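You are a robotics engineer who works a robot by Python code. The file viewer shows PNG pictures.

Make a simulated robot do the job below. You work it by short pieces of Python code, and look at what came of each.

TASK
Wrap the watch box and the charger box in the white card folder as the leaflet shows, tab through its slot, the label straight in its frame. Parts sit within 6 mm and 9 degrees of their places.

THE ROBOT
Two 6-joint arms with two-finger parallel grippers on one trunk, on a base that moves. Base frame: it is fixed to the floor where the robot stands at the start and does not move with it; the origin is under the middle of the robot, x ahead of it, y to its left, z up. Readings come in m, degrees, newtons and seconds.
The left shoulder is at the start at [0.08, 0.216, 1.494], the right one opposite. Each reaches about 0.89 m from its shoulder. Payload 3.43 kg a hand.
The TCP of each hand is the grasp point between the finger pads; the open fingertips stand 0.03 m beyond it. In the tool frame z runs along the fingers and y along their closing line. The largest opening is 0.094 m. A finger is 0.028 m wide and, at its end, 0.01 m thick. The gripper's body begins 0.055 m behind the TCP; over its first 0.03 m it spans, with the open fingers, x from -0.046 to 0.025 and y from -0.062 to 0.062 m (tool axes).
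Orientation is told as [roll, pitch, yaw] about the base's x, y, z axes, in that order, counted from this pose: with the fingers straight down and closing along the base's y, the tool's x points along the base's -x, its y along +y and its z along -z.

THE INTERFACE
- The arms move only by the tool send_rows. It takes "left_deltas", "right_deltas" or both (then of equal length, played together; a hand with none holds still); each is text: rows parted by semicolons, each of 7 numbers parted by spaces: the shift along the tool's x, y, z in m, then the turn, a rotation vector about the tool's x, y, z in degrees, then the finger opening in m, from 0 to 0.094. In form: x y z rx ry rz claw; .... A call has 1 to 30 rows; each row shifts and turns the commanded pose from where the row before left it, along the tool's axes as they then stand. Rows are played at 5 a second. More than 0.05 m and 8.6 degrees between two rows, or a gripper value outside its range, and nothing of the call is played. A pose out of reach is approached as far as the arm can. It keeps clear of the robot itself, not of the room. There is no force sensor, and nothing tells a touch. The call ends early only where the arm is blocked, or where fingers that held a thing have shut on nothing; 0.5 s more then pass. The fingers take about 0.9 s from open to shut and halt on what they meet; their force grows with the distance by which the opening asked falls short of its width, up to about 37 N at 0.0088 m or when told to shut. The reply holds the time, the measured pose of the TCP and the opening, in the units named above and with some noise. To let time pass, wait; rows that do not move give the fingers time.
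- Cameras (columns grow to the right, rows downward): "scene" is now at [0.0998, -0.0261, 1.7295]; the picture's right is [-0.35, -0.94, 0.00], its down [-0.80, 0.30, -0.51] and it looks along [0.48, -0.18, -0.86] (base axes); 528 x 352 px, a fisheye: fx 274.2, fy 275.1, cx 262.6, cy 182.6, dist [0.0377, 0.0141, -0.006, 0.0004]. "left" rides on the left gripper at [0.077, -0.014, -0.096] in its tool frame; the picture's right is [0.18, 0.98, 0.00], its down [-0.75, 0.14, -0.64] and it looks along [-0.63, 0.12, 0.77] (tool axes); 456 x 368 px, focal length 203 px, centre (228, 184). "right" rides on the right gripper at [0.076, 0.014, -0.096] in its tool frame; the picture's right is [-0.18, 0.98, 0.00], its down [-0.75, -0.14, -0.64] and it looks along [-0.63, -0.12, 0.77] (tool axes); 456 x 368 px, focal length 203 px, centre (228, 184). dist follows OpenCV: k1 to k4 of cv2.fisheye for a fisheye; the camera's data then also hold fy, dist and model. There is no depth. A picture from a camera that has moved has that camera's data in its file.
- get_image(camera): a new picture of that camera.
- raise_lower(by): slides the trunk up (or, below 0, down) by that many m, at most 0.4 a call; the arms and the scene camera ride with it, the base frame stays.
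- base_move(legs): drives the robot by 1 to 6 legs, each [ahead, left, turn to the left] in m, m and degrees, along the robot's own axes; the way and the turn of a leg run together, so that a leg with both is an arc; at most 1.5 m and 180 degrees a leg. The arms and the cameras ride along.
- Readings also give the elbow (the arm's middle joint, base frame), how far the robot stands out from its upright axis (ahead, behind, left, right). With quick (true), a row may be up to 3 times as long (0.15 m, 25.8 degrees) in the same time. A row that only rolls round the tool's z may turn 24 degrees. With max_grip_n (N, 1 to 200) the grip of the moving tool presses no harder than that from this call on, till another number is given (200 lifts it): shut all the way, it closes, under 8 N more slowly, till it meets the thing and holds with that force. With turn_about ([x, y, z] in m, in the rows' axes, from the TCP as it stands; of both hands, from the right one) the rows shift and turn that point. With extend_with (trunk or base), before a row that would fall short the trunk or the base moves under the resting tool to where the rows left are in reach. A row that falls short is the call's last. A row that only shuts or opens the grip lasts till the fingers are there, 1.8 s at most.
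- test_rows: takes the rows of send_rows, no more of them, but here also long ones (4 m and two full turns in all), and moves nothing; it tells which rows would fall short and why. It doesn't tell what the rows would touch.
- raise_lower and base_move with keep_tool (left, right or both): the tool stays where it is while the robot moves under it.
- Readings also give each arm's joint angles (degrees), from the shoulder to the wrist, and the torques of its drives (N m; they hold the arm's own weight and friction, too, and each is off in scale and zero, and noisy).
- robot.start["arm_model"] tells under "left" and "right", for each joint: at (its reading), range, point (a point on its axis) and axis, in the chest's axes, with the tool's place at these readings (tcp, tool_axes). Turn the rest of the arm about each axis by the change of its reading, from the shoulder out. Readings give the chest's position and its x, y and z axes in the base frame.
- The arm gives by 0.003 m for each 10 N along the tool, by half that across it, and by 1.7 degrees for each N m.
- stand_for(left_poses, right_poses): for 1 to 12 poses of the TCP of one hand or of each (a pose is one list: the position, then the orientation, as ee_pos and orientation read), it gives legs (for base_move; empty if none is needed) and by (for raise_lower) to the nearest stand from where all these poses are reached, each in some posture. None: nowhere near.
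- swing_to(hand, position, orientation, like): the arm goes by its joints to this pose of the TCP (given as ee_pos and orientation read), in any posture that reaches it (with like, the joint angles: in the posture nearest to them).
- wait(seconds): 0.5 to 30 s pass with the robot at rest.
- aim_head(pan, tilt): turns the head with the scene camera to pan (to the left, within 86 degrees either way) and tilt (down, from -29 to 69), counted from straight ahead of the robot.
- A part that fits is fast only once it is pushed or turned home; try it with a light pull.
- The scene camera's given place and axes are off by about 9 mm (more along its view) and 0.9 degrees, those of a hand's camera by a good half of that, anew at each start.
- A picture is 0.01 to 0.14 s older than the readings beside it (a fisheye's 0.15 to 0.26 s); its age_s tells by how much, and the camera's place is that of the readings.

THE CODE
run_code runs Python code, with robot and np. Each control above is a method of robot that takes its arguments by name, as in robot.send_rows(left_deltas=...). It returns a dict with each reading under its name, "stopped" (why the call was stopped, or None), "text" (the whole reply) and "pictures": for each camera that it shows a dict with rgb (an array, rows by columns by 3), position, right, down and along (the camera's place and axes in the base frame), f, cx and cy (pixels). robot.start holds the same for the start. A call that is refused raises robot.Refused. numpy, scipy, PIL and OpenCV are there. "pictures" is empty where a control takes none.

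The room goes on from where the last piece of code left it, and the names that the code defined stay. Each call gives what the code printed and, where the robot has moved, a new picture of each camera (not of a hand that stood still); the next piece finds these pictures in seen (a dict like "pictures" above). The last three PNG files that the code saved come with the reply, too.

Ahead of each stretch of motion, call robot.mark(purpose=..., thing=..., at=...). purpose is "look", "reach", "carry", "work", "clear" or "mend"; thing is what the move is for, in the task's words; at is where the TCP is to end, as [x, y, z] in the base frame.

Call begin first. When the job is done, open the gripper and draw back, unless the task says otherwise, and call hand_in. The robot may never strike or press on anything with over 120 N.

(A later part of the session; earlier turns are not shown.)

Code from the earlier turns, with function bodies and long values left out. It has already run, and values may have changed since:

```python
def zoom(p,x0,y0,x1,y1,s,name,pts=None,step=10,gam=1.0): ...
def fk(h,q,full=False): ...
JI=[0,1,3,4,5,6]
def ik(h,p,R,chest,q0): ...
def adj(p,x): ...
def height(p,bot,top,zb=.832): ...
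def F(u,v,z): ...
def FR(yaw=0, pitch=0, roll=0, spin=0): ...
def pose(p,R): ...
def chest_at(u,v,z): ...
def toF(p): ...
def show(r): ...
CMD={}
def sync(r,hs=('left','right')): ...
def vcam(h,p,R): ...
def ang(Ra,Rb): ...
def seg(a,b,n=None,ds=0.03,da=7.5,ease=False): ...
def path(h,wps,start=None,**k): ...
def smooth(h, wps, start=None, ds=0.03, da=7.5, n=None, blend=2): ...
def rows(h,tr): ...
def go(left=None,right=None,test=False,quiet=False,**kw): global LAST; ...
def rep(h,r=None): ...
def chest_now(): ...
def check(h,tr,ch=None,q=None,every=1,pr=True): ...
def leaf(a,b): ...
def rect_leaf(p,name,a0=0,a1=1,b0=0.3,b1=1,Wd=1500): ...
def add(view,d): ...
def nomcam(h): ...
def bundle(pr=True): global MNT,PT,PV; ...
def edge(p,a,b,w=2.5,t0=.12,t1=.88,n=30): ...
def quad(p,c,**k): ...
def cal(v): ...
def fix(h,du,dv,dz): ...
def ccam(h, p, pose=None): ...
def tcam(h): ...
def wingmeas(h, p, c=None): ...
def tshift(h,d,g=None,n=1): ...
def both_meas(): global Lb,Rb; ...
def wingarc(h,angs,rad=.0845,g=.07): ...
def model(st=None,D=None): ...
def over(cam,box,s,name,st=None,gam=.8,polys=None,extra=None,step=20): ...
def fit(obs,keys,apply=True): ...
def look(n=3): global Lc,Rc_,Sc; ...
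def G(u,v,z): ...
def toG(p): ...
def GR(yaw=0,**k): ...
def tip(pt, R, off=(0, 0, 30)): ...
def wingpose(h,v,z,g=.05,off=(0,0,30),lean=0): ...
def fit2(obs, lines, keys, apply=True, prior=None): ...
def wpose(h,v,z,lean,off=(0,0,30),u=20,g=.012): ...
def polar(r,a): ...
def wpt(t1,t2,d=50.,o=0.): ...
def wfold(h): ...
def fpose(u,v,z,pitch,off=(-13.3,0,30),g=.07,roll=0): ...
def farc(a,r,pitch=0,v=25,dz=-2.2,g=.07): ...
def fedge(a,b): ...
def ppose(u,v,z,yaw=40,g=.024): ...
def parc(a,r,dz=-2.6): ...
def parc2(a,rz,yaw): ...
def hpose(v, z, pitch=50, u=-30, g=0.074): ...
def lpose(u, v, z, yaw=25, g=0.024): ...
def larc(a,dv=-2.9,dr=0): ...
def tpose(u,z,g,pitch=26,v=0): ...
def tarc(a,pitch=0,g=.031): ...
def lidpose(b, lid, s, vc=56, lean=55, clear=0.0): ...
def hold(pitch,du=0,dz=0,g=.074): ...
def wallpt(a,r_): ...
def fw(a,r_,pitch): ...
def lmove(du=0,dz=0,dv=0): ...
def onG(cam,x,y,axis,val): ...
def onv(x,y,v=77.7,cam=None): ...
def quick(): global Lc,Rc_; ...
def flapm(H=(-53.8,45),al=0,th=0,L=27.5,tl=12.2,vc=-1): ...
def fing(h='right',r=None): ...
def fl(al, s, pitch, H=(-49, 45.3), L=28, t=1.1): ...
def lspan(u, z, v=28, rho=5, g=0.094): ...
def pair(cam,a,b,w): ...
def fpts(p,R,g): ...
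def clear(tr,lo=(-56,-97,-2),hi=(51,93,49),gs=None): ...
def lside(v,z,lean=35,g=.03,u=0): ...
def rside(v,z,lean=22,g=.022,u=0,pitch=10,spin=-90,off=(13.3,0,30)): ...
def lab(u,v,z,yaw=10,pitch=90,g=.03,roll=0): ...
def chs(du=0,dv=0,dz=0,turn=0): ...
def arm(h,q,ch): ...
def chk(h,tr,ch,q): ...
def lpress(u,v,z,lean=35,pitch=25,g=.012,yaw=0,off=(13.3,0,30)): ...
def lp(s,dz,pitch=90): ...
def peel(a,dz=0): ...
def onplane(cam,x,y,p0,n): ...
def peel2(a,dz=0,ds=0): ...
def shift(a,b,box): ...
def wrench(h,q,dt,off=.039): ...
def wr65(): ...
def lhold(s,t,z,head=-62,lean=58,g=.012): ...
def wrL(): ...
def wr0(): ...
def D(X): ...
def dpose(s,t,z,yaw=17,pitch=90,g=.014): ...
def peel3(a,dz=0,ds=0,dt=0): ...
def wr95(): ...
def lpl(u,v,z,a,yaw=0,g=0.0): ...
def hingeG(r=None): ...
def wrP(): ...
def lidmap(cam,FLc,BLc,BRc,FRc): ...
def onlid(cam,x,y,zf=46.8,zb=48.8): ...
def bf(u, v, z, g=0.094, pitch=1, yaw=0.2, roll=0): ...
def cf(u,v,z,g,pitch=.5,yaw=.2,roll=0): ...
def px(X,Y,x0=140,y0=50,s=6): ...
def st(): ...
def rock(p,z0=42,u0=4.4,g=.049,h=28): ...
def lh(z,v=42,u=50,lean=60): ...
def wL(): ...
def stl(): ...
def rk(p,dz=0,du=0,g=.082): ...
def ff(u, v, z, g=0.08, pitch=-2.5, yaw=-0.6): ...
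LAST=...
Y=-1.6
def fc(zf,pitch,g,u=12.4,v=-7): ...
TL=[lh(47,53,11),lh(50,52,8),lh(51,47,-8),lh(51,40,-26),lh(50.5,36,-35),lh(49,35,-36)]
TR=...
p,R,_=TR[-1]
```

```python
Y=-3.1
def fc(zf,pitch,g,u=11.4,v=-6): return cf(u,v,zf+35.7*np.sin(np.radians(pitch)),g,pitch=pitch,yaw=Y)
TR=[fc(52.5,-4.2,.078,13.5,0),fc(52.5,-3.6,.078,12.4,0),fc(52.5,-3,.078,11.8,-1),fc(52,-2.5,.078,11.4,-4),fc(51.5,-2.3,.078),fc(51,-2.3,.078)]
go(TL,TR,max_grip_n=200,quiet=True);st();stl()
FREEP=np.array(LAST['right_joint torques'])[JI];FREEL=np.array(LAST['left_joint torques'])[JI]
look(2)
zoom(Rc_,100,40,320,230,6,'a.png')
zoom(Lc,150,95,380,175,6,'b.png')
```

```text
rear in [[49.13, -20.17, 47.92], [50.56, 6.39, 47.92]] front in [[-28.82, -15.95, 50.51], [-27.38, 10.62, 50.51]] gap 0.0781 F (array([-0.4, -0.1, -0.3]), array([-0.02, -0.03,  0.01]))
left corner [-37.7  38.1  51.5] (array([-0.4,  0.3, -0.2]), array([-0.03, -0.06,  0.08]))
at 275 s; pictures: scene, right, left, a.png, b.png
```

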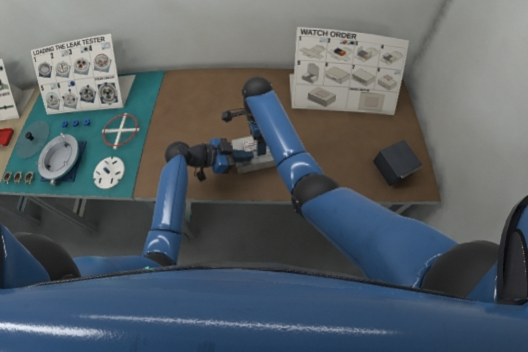

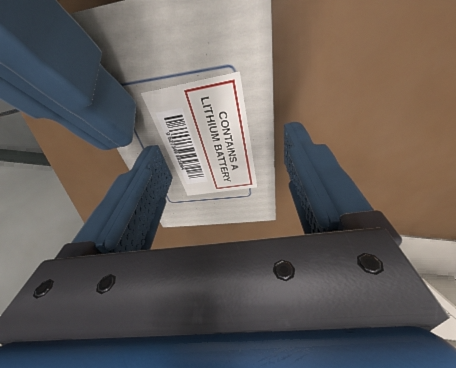

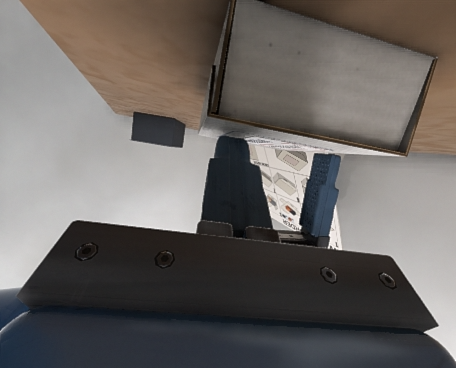

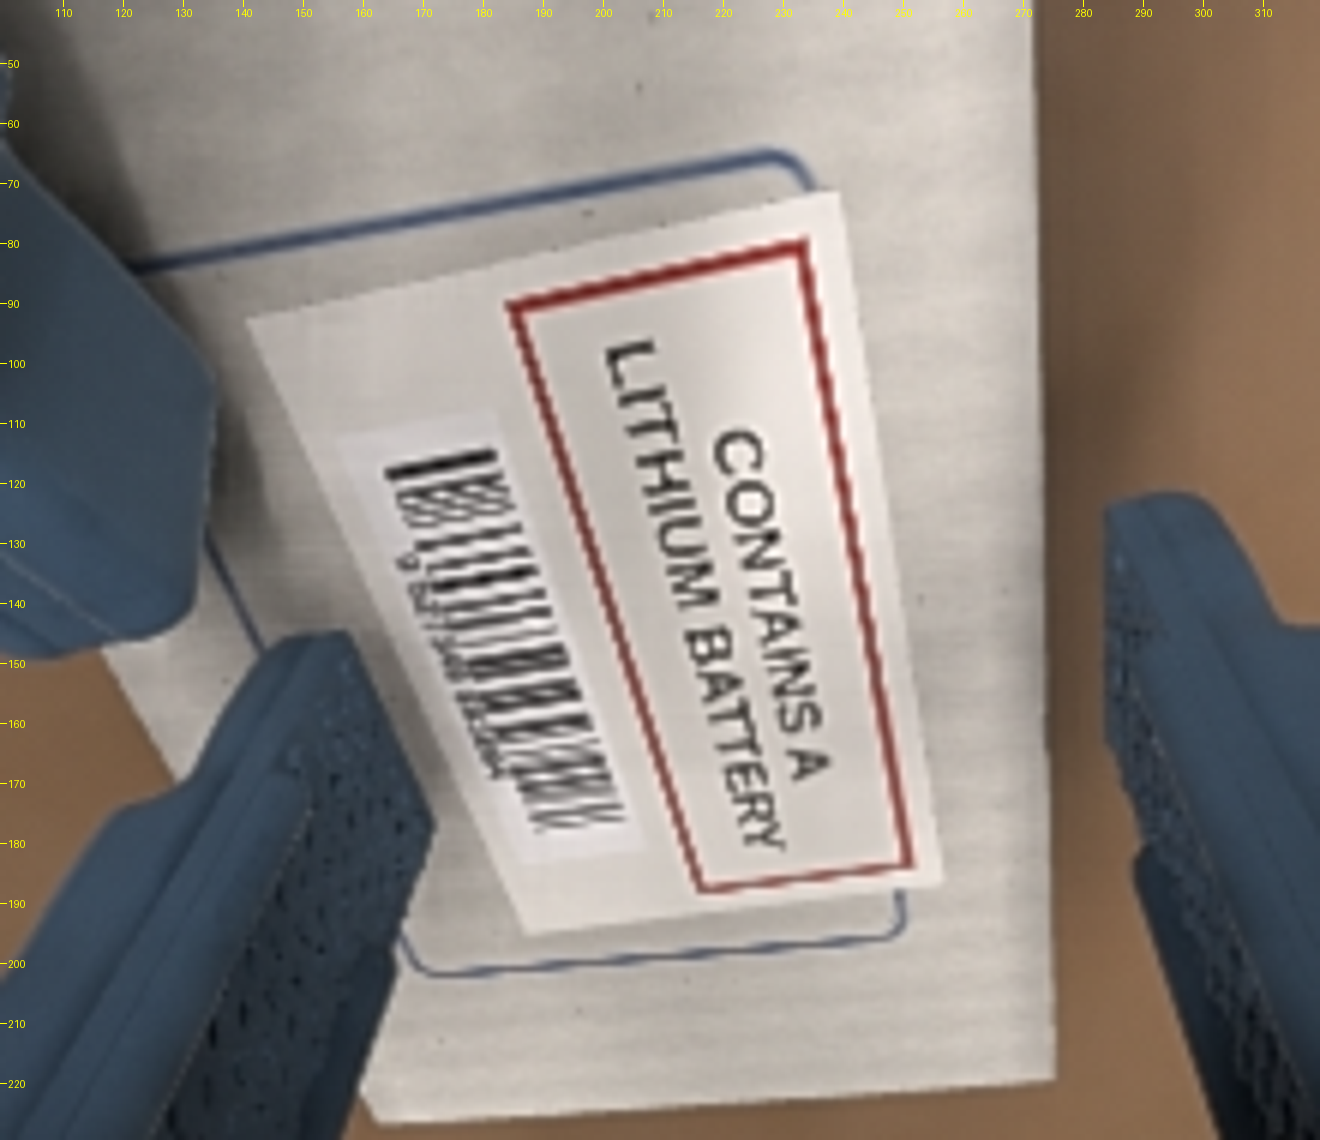

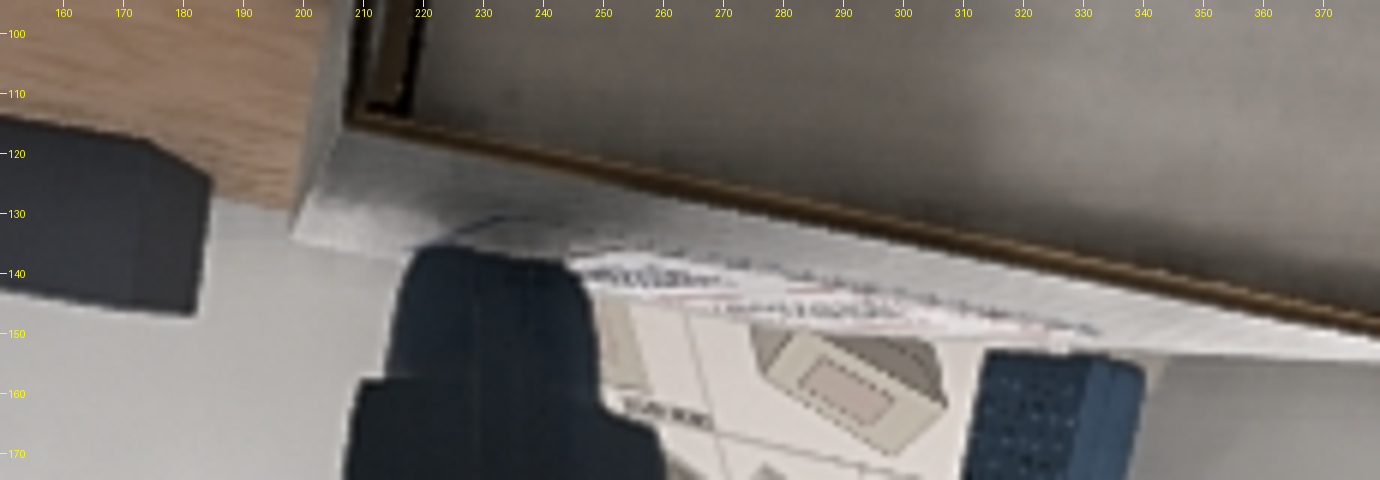

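```python
def fc(zf,pitch,g,u=9.7,v=-6): return cf(u,v,zf+35.7*np.sin(np.radians(pitch)),g,pitch=pitch,yaw=Y)
go(None,[fc(z,-2.0,.078) for z in(50,48.2,46.6)],max_grip_n=200,quiet=True);st()
go(None,[fc(46.5,-2.0,.0625)],max_grip_n=12,quiet=True);st()
if LAST['right_finger_gap']>.07:
    go([lh(z,34,-38) for z in(46,42,38,34.5)],None,quiet=True);stl();st()
    go(None,[fc(46.3,-2.0,.0625)],max_grip_n=200,quiet=True);st()
quick()
zoom(Rc_,100,40,320,230,6,'a.png')
zoom(Lc,150,95,380,175,6,'b.png')
```

```text
rear in [[47.34, -19.69, 44.93], [48.78, 6.87, 44.84]] front in [[-30.82, -15.45, 46.98], [-29.38, 11.11, 46.89]] gap 0.0783 F (array([ 1.5, -0.9, -4.7]), array([ 0.23, -0.02,  0.1 ]))
rear in [[43.69, -19.4, 44.74], [45.12, 7.16, 44.65]] front in [[-27.38, -15.55, 46.98], [-25.94, 11.01, 46.89]] gap 0.0712 F (array([ 1.4, -0.1, -4.3]), array([ 0.03, -0.03,  0.06]))
left corner [-37.9  37.   47.9] (array([  1.4,   0.9, -24.1]), array([-0.07, -0.  ,  0.  ]))
rear in [[43.55, -19.28, 45.06], [44.99, 7.28, 45.02]] front in [[-27.43, -15.44, 46.8], [-25.99, 11.12, 46.75]] gap 0.0711 F (array([-2.2,  1.2, -2.3]), array([-0.02, -0.06,  0.05]))
rear in [[43.29, -19.31, 45.64], [44.72, 7.25, 45.54]] front in [[-27.2, -15.49, 46.87], [-25.76, 11.07, 46.77]] gap 0.0706 F (array([-2.6,  0.9, -2.8]), array([ 0.09, -0.08,  0.01]))
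at 283 s; pictures: scene, right, left, a.png, b.png
```

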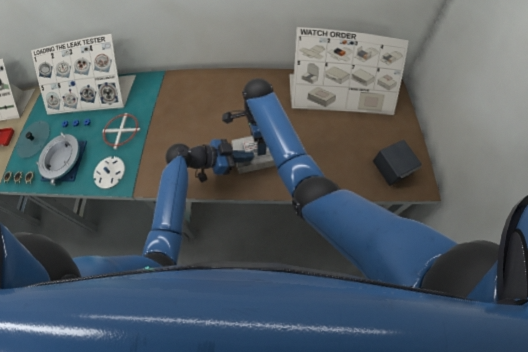

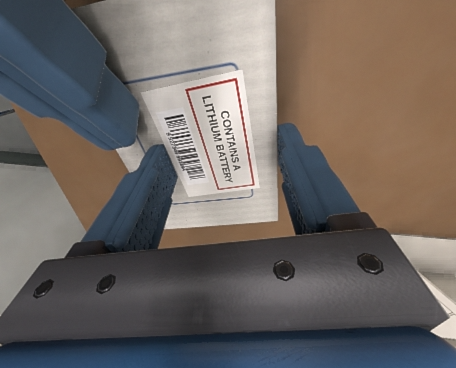

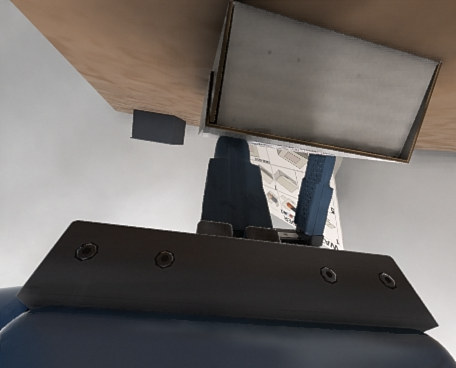

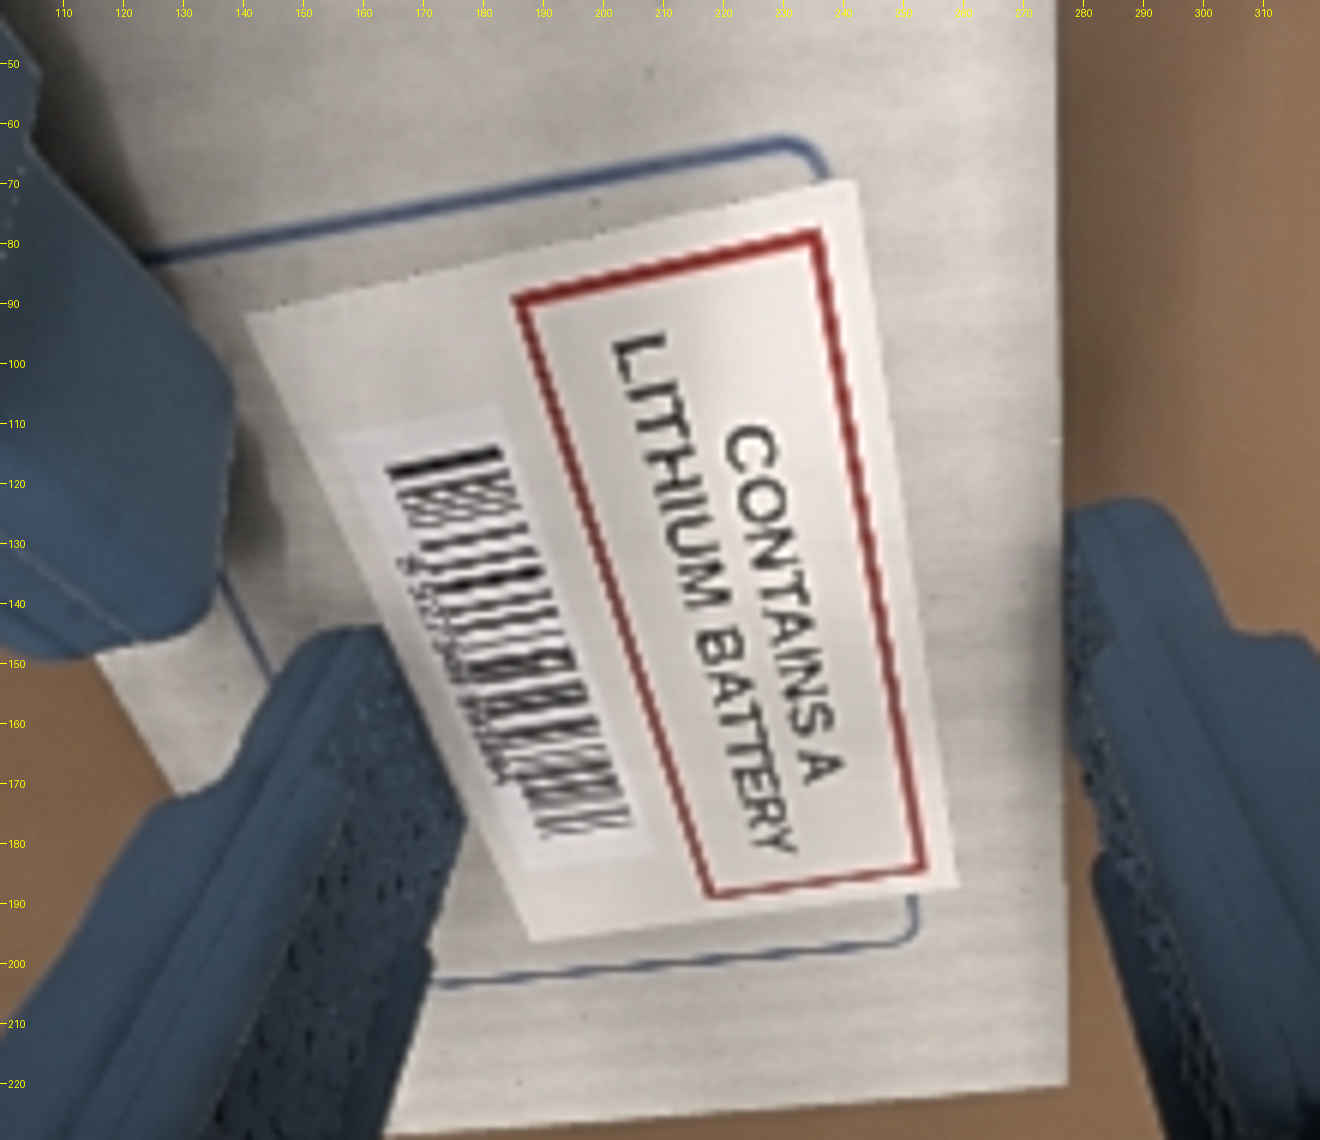

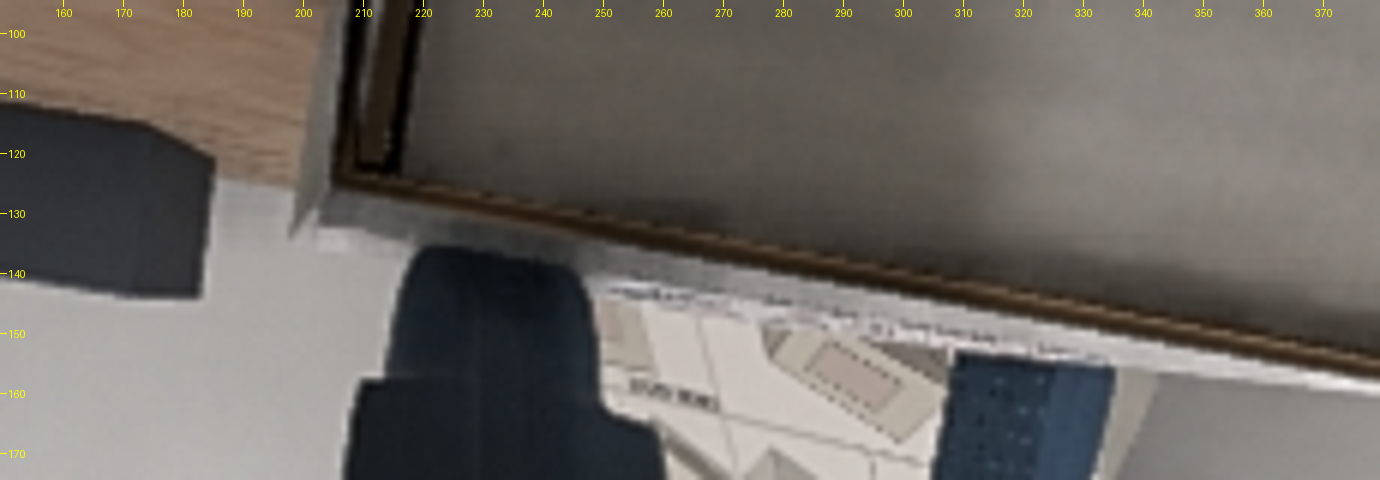

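```python
robot.mark(purpose='mend',thing='label, to peel its front edge up',at=[float(x) for x in fc(54,-9.5,.0625)[0]])
go(None,[fc(54,-9.5,.0625,u=9)],quiet=True);st();stl()
quick()
zoom(Rc_,100,40,320,230,6,'a.png')
zoom(Lc,150,95,380,175,6,'b.png')
```

```text
rear in [[40.13, -19.2, 43.66], [41.76, 7.35, 43.52]] front in [[-21.79, -15.37, 52.71], [-20.17, 11.18, 52.57]] gap 0.0627 F (array([-6.2,  2.3, -0.2]), array([-0.04,  0.03,  0.11]))
left corner [-37.6  35.4  47.9] (array([  1.7,   0.9, -24.8]), array([-0.02, -0.02,  0.07]))
at 284 s; pictures: scene, right, a.png, b.png
```

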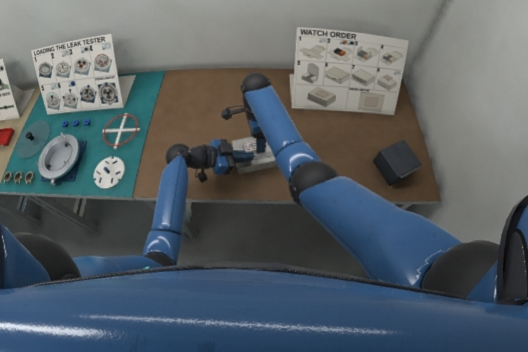

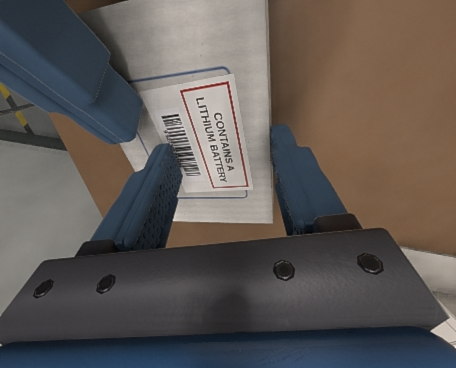

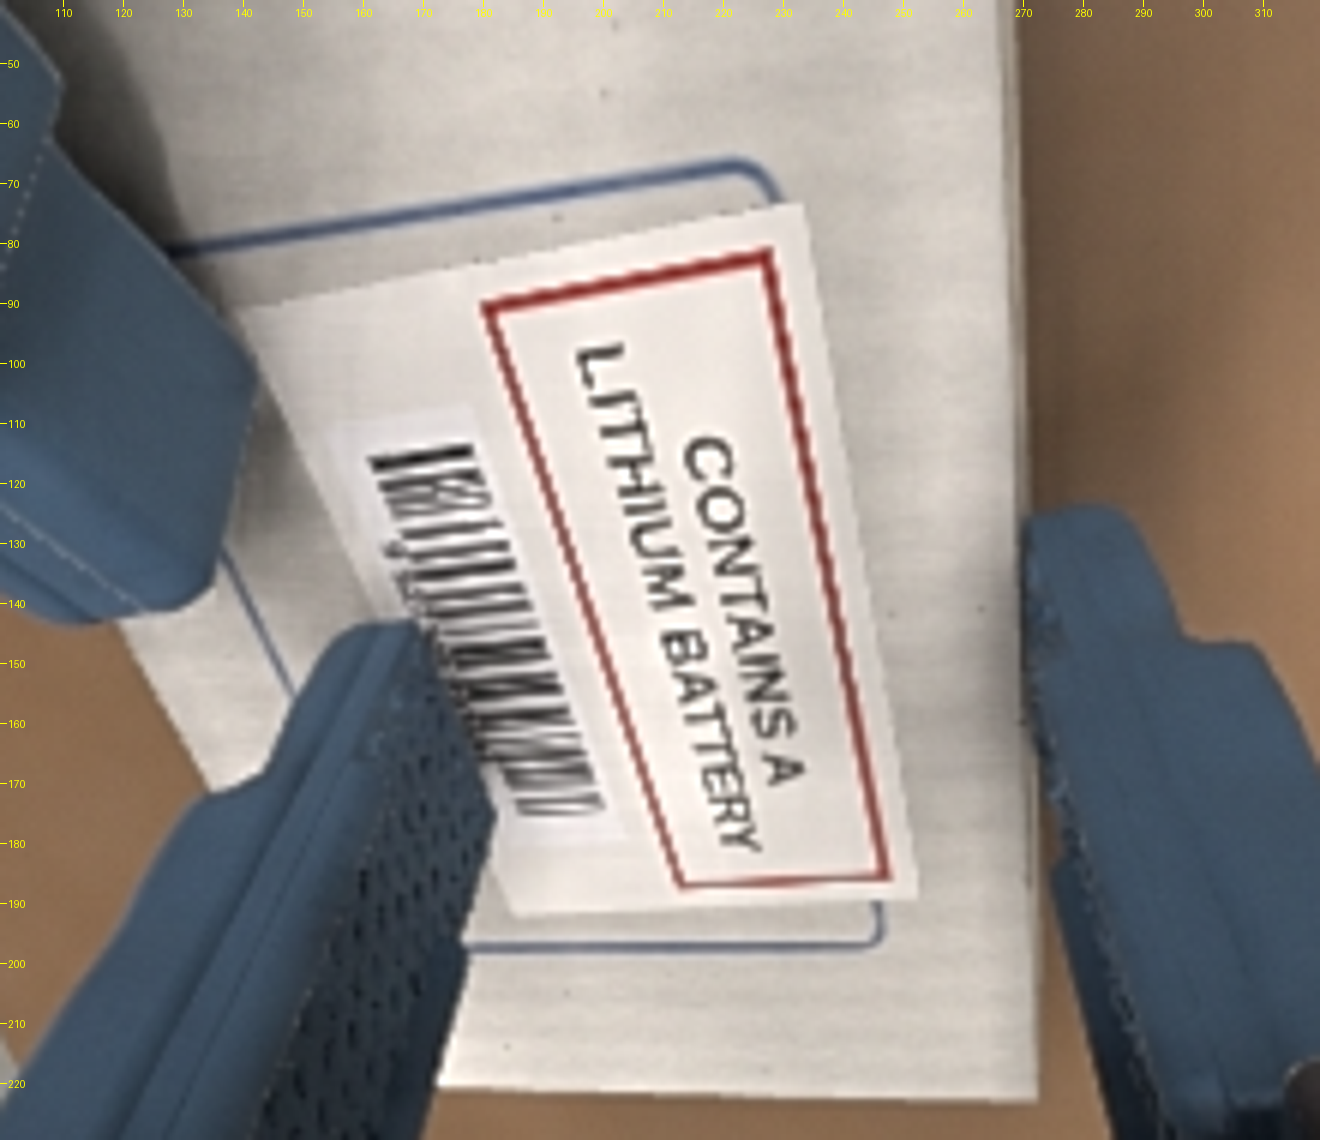

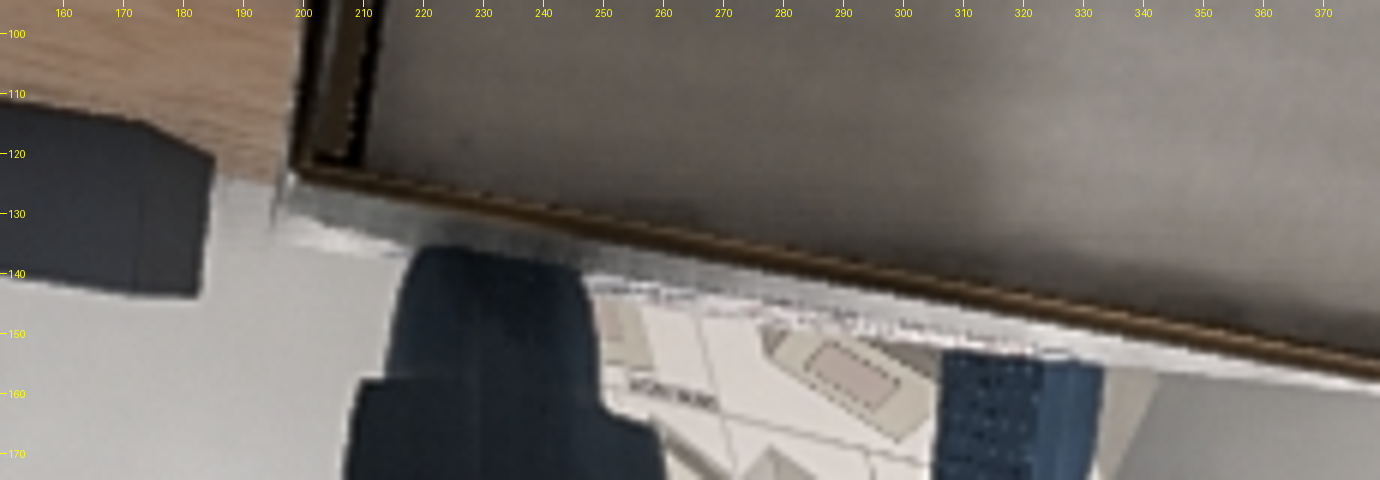

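```python
go([lh(z,v,-38) for z,v in((38,34),(43,34),(49,34),(56,38),(62,45))],[fc(z,p,.08,u=9) for z,p in((54,-9.4),(54,-9),(54.5,-8),(57,-5),(60,-2))],quiet=True);st();stl()
look(4)
zoom(Rc_,100,40,320,230,6,'a.png')
zoom(Lc,150,0,456,175,4,'b.png')
```

```text
rear in [[46.24, -20.31, 56.99], [47.77, 6.25, 56.94]] front in [[-33.5, -15.71, 59.08], [-31.97, 10.85, 59.03]] gap 0.0799 F (array([0.7, 0.1, 0.1]), array([0.02, 0.02, 0.04]))
left corner [-40.2  47.9  64.4] (array([-0.6,  1.6,  0.9]), array([-0.04, -0.06,  0.07]))
at 285 s; pictures: scene, right, left, a.png, b.png
```

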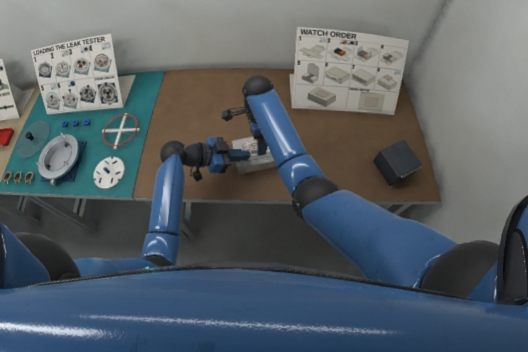

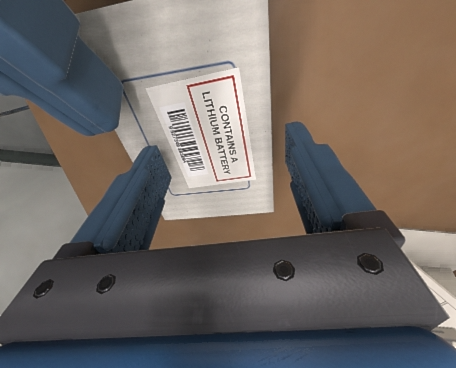

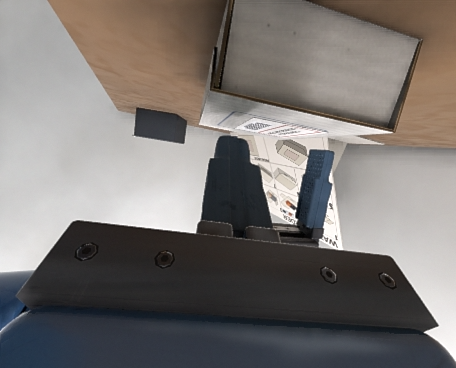

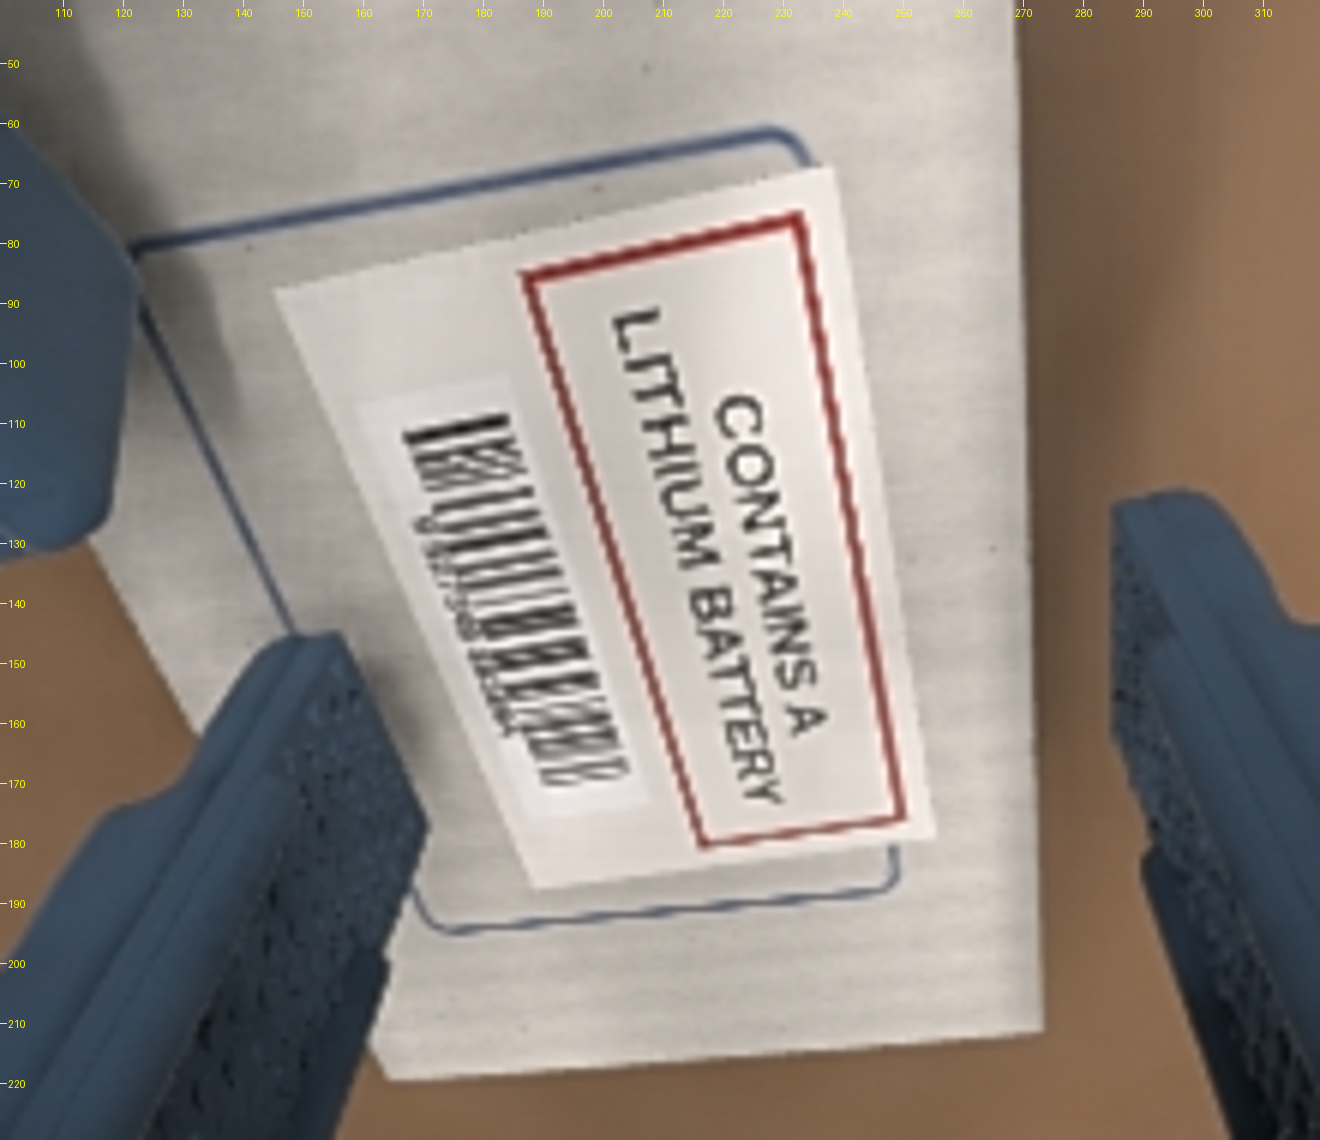

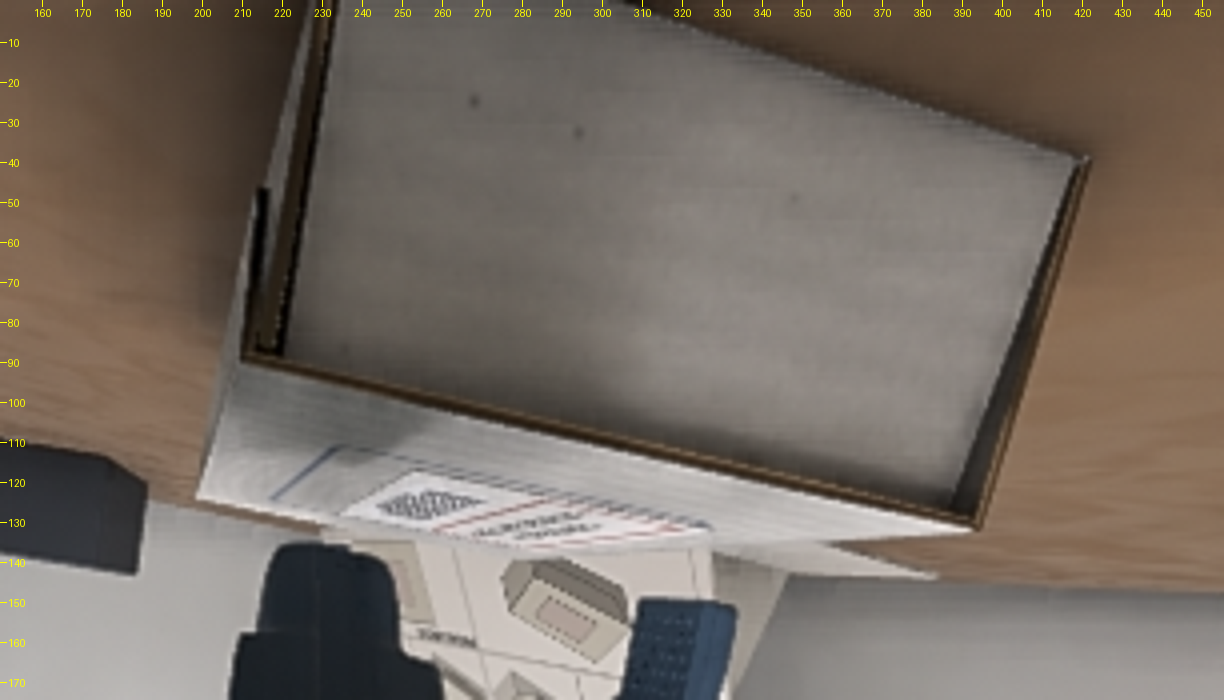

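```python
Q=np.array([onlid(Rc_,*px(*p,100,40,6),zf=47.3,zb=49.2) for p in((274,290),(833,167),(935,836),(533,889))]);print(Q,Q.mean(0))
d=(Q[0]-Q[3])+(Q[1]-Q[2]);Y=-np.degrees(np.arctan2(d[0],d[1]));print(Y)
LC=Q.mean(0)+[-1,-1]
def sf(z,g,roll=0,du=0,dv=0,pitch=.6,dy=0):
    R=GR(spin=0,pitch=pitch,yaw=Y+dy,roll=roll);return (tip(G(LC[0]+du,LC[1]+dv,z),R),R,g)
TR=smooth('right',[sf(60,.09)],da=8)+[sf(56,.09),sf(53,.09)]
TL=smooth('left',[lh(66,85,-30)],n=5)
check('right',TR);go(TL,TR,test=True)
robot.mark(purpose='mend',thing='label, to peel it by a short side',at=[float(x) for x in sf(47.5,.08)[0]])
go(TL,TR,quiet=True);st()
FREEP=np.array(LAST['right_joint torques'])[JI]
look(4)
zoom(Rc_,100,60,340,220,6,'a.png')
zoom(Lc,150,90,380,175,6,'b.png')
```

```text
[[-25.8  40.8]
 [ 30.2  38.6]
 [ 27.1 -40.7]
 [-29.2 -39. ]] [ 0.575 -0.075]
-2.3395070313562027
right n 15 maxerr 0.0 at 12 min [-23.  30.   0.  63.  -0. -99.   7.] max [-23.  34.   0.  69.   0. -98.  93.] step 8.0
every row is in reach
rear in [[13.75, 44.95, 52.14], [-12.83, 46.06, 51.67]] front in [[9.98, -44.87, 52.14], [-16.59, -43.76, 51.67]] gap 0.0899 F (array([-0.1,  0.1,  0.1]), array([-0.01, -0.07,  0.02]))
at 289 s; pictures: scene, right, left, a.png, b.png
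```

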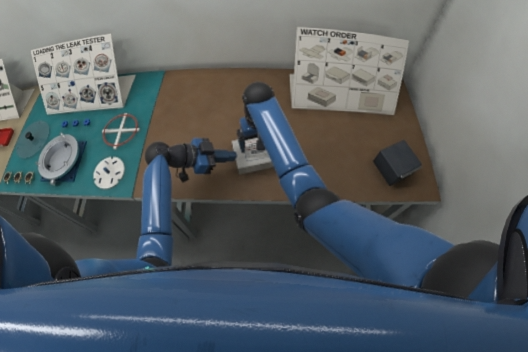

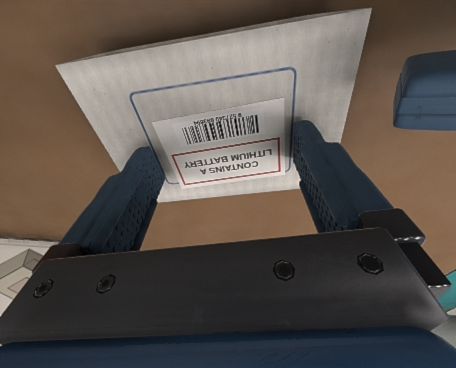

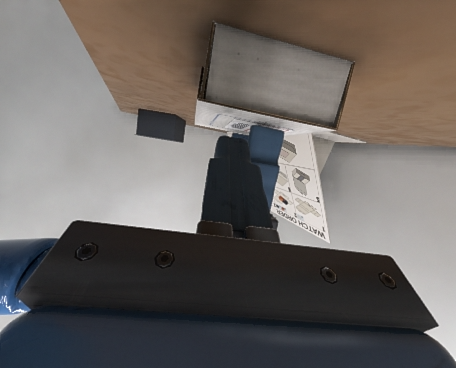

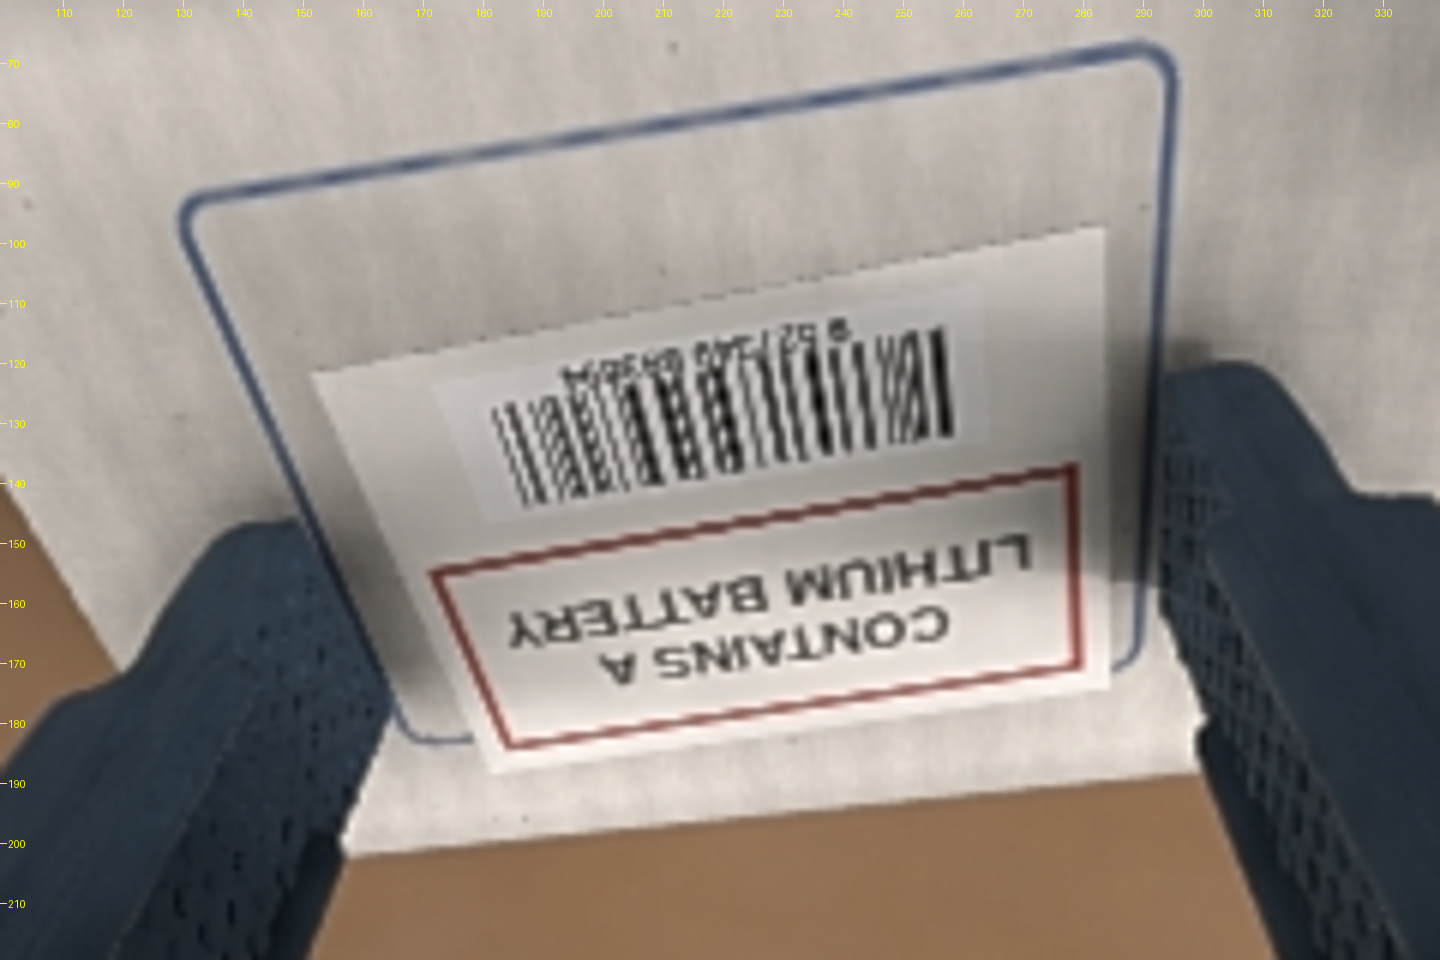

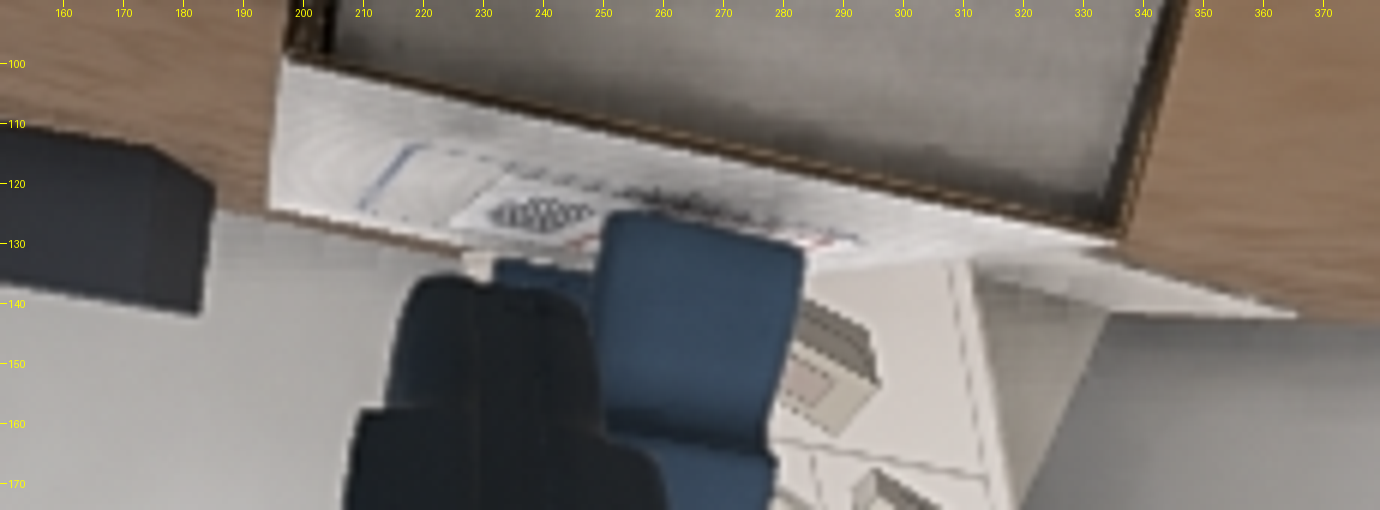

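```python
go(None,[sf(z,.084,pitch=.3) for z in(51.5,49.8,48.3,47)],quiet=True);st()
go(None,[sf(46.9,.074,pitch=.3)],max_grip_n=8,quiet=True);st()
if .0785<LAST['right_finger_gap']<.081:
    go(None,[sf(z,.074,roll=r,pitch=.3) for z,r in((45.5,0),(45.7,-.7),(46.3,-1.5),(47,-2.3))],max_grip_n=8,quiet=True);st()
quick()
zoom(Rc_,100,60,340,220,6,'a.png')
zoom(Lc,150,90,380,175,6,'b.png')
```

```text
rear in [[14.17, 43.07, 48.34], [-12.4, 44.19, 47.87]] front in [[10.66, -40.85, 48.34], [-15.92, -39.74, 47.87]] gap 0.084 F (array([ 1.7, -2.9, -7.1]), array([0.24, 0.04, 0.13]))
rear in [[14.21, 41.08, 48.36], [-12.37, 42.15, 47.85]] front in [[11.0, -38.75, 48.36], [-15.57, -37.69, 47.85]] gap 0.0799 F (array([-0.6, -1.1, -5.5]), array([ 0.  ,  0.  , -0.02]))
STOPPED time: 292.8
left_ee_pos: [0.545, 0.1491, 0.915]
left_orientation: [0.2, -60.4, -58.2]
left_finger_gap: 0.0003
left_joint angles: [6.9, 2.5, 0.0, 91.3, 59.3, -81.5, -80.8]
left_joint torques: [0.44, 9.82, -0.11, 8.11, 1.24, 0.18, 0.06]
left_elbow: [0.1524, 0.1905, 1.0325]
right_ee_pos: [0.6266, 0.0738, 0.9006]
right_orientation: [-1.5, -1.0, 29.7]
right_finger_gap: 0.0748
right_joint angles: [-24.4, 30.1, 0.0, 67.8, -1.7, -97.3, 7.5]
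right_joint torques: [0.08, 18.65, 0.25, 5.83, -0.08, -0.11, 0.08]
right_elbow: [0.3668, -0.1149, 1.0978]
right joints allow a turn about the tool's z of: [160.0, -180.0]
trunk travel left (down, up): [-0.724, 0.116]
robot x, y, heading: [0.0706, -0.0583, 13.0]
stands out: [0.618, 0.384, 0.337, 0.318]
chest position: [0.0718, -0.0544, 1.393]
chest axes: [[0.9742, 0.2256, -0.0002], [-0.2256, 0.9742, -0.0001], [0.0001, 0.0001, 1.0]]
head pan, tilt: [0.0, 64.9]
stopped in row 4 (right hand): the held thing left the tool; the commanded pose is now the measured one
rear in [[14.12, 37.68, 48.87], [-12.45, 38.75, 48.4]] front in [[11.09, -37.03, 50.83], [-15.48, -35.96, 50.36]] gap 0.0748 F (array([ 0.2,  0. , -1.9]), array([-0.12,  0.04,  0.01]))
at 293 s; pictures: scene, right, a.png, b.png
```

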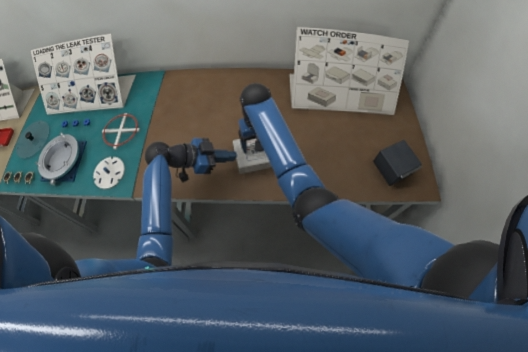

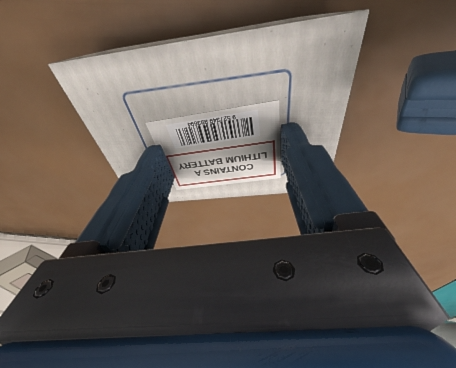

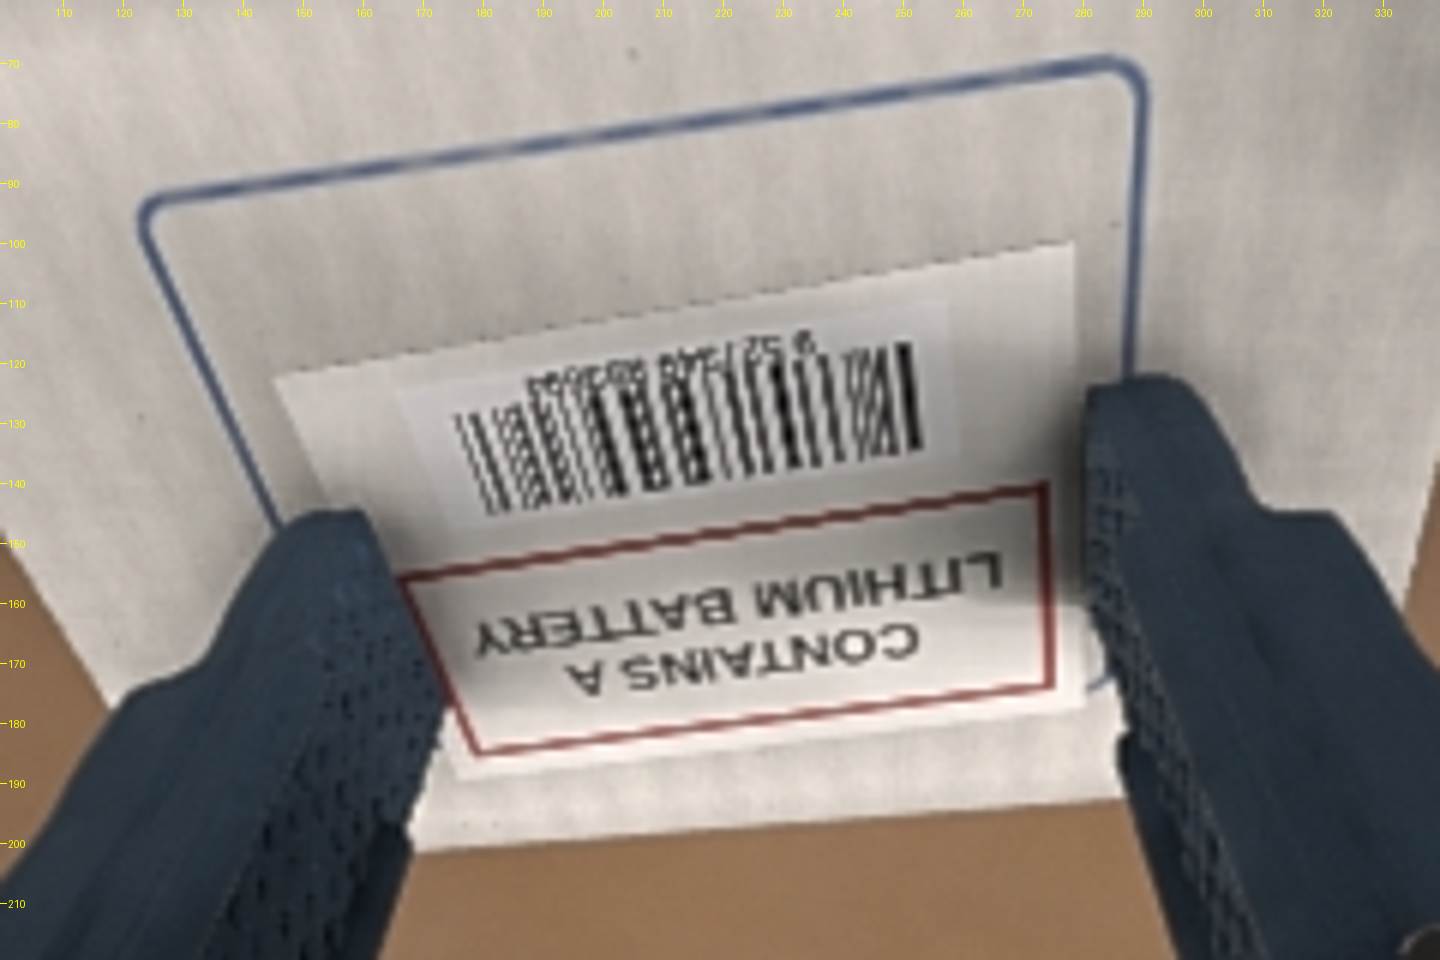

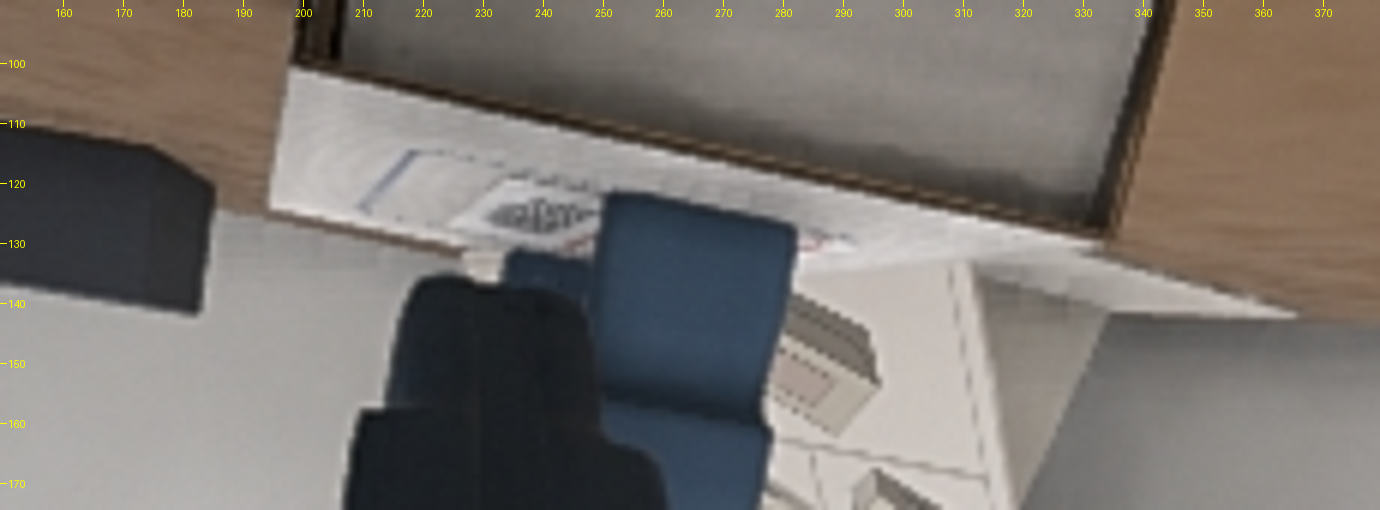

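```python
sync(LAST,('right',))
Q=np.array([onlid(Rc_,*px(*p,100,60,6),zf=47.3,zb=49.2) for p in((1073,241),(1084,706),(457,781),(274,380))]);print(Q,Q.mean(0))
def LP(a,b,z):
    c,s=np.cos(np.radians(Y)),np.sin(np.radians(Y));return G(LC[0]+c*a-s*b,LC[1]+s*a+c*b,z)
def kf(zf,g,a=6.8,b=-46.3,pitch=-2,roll=0,dy=0):
    R=GR(spin=-90,pitch=pitch,yaw=Y+dy,roll=roll);return (tip(LP(a,b,zf+35*np.sin(np.radians(pitch))),R),R,g)
up=sf(55,.079,roll=-1)
TR=[sf(52,.075,roll=-1.3),up]+smooth('right',[kf(56,.079)],start=up,da=8)+[kf(52,.079)]
TL=[CMD['left']]*8+smooth('left',[lh(56,50,-40),lh(50,42,-42)],n=8)
check('right',TR);go(TL,TR,test=True)
robot.mark(purpose='mend',thing='label, to peel it by a corner',at=[float(x) for x in kf(47,.07)[0]])
go(TL,TR,quiet=True,max_grip_n=200);st();stl()
FREEP=np.array(LAST['right_joint torques'])[JI];FREEL=np.array(LAST['left_joint torques'])[JI]
look(4)
zoom(Rc_,80,0,330,200,5,'a.png')
zoom(Lc,150,90,380,175,6,'b.png')
```

```text
[[-25.1  38.9]
 [ 29.9  36.4]
 [ 26.6 -43.6]
 [-28.5 -41. ]] [ 0.725 -2.325]
right n 16 maxerr 0.0 at 0 min [-24.  30.   0.  64.  -1. -99.   7.] max [-18.  33.   0.  69.   0. -98.  92.] step 7.0
every row is in reach
rear in [[42.86, -62.97, 49.32], [43.92, -36.39, 49.23]] front in [[-35.83, -59.8, 52.21], [-34.76, -33.22, 52.12]] gap 0.0788 F (array([-0.3, -0.6,  0.2]), array([ 0.12, -0.02,  0.1 ]))
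left corner [-43.7  46.4  52.1] (array([-0. ,  0.4, -0.1]), array([-0.07, -0.04,  0.05]))
at 296 s; pictures: scene, right, left, a.png, b.png
```

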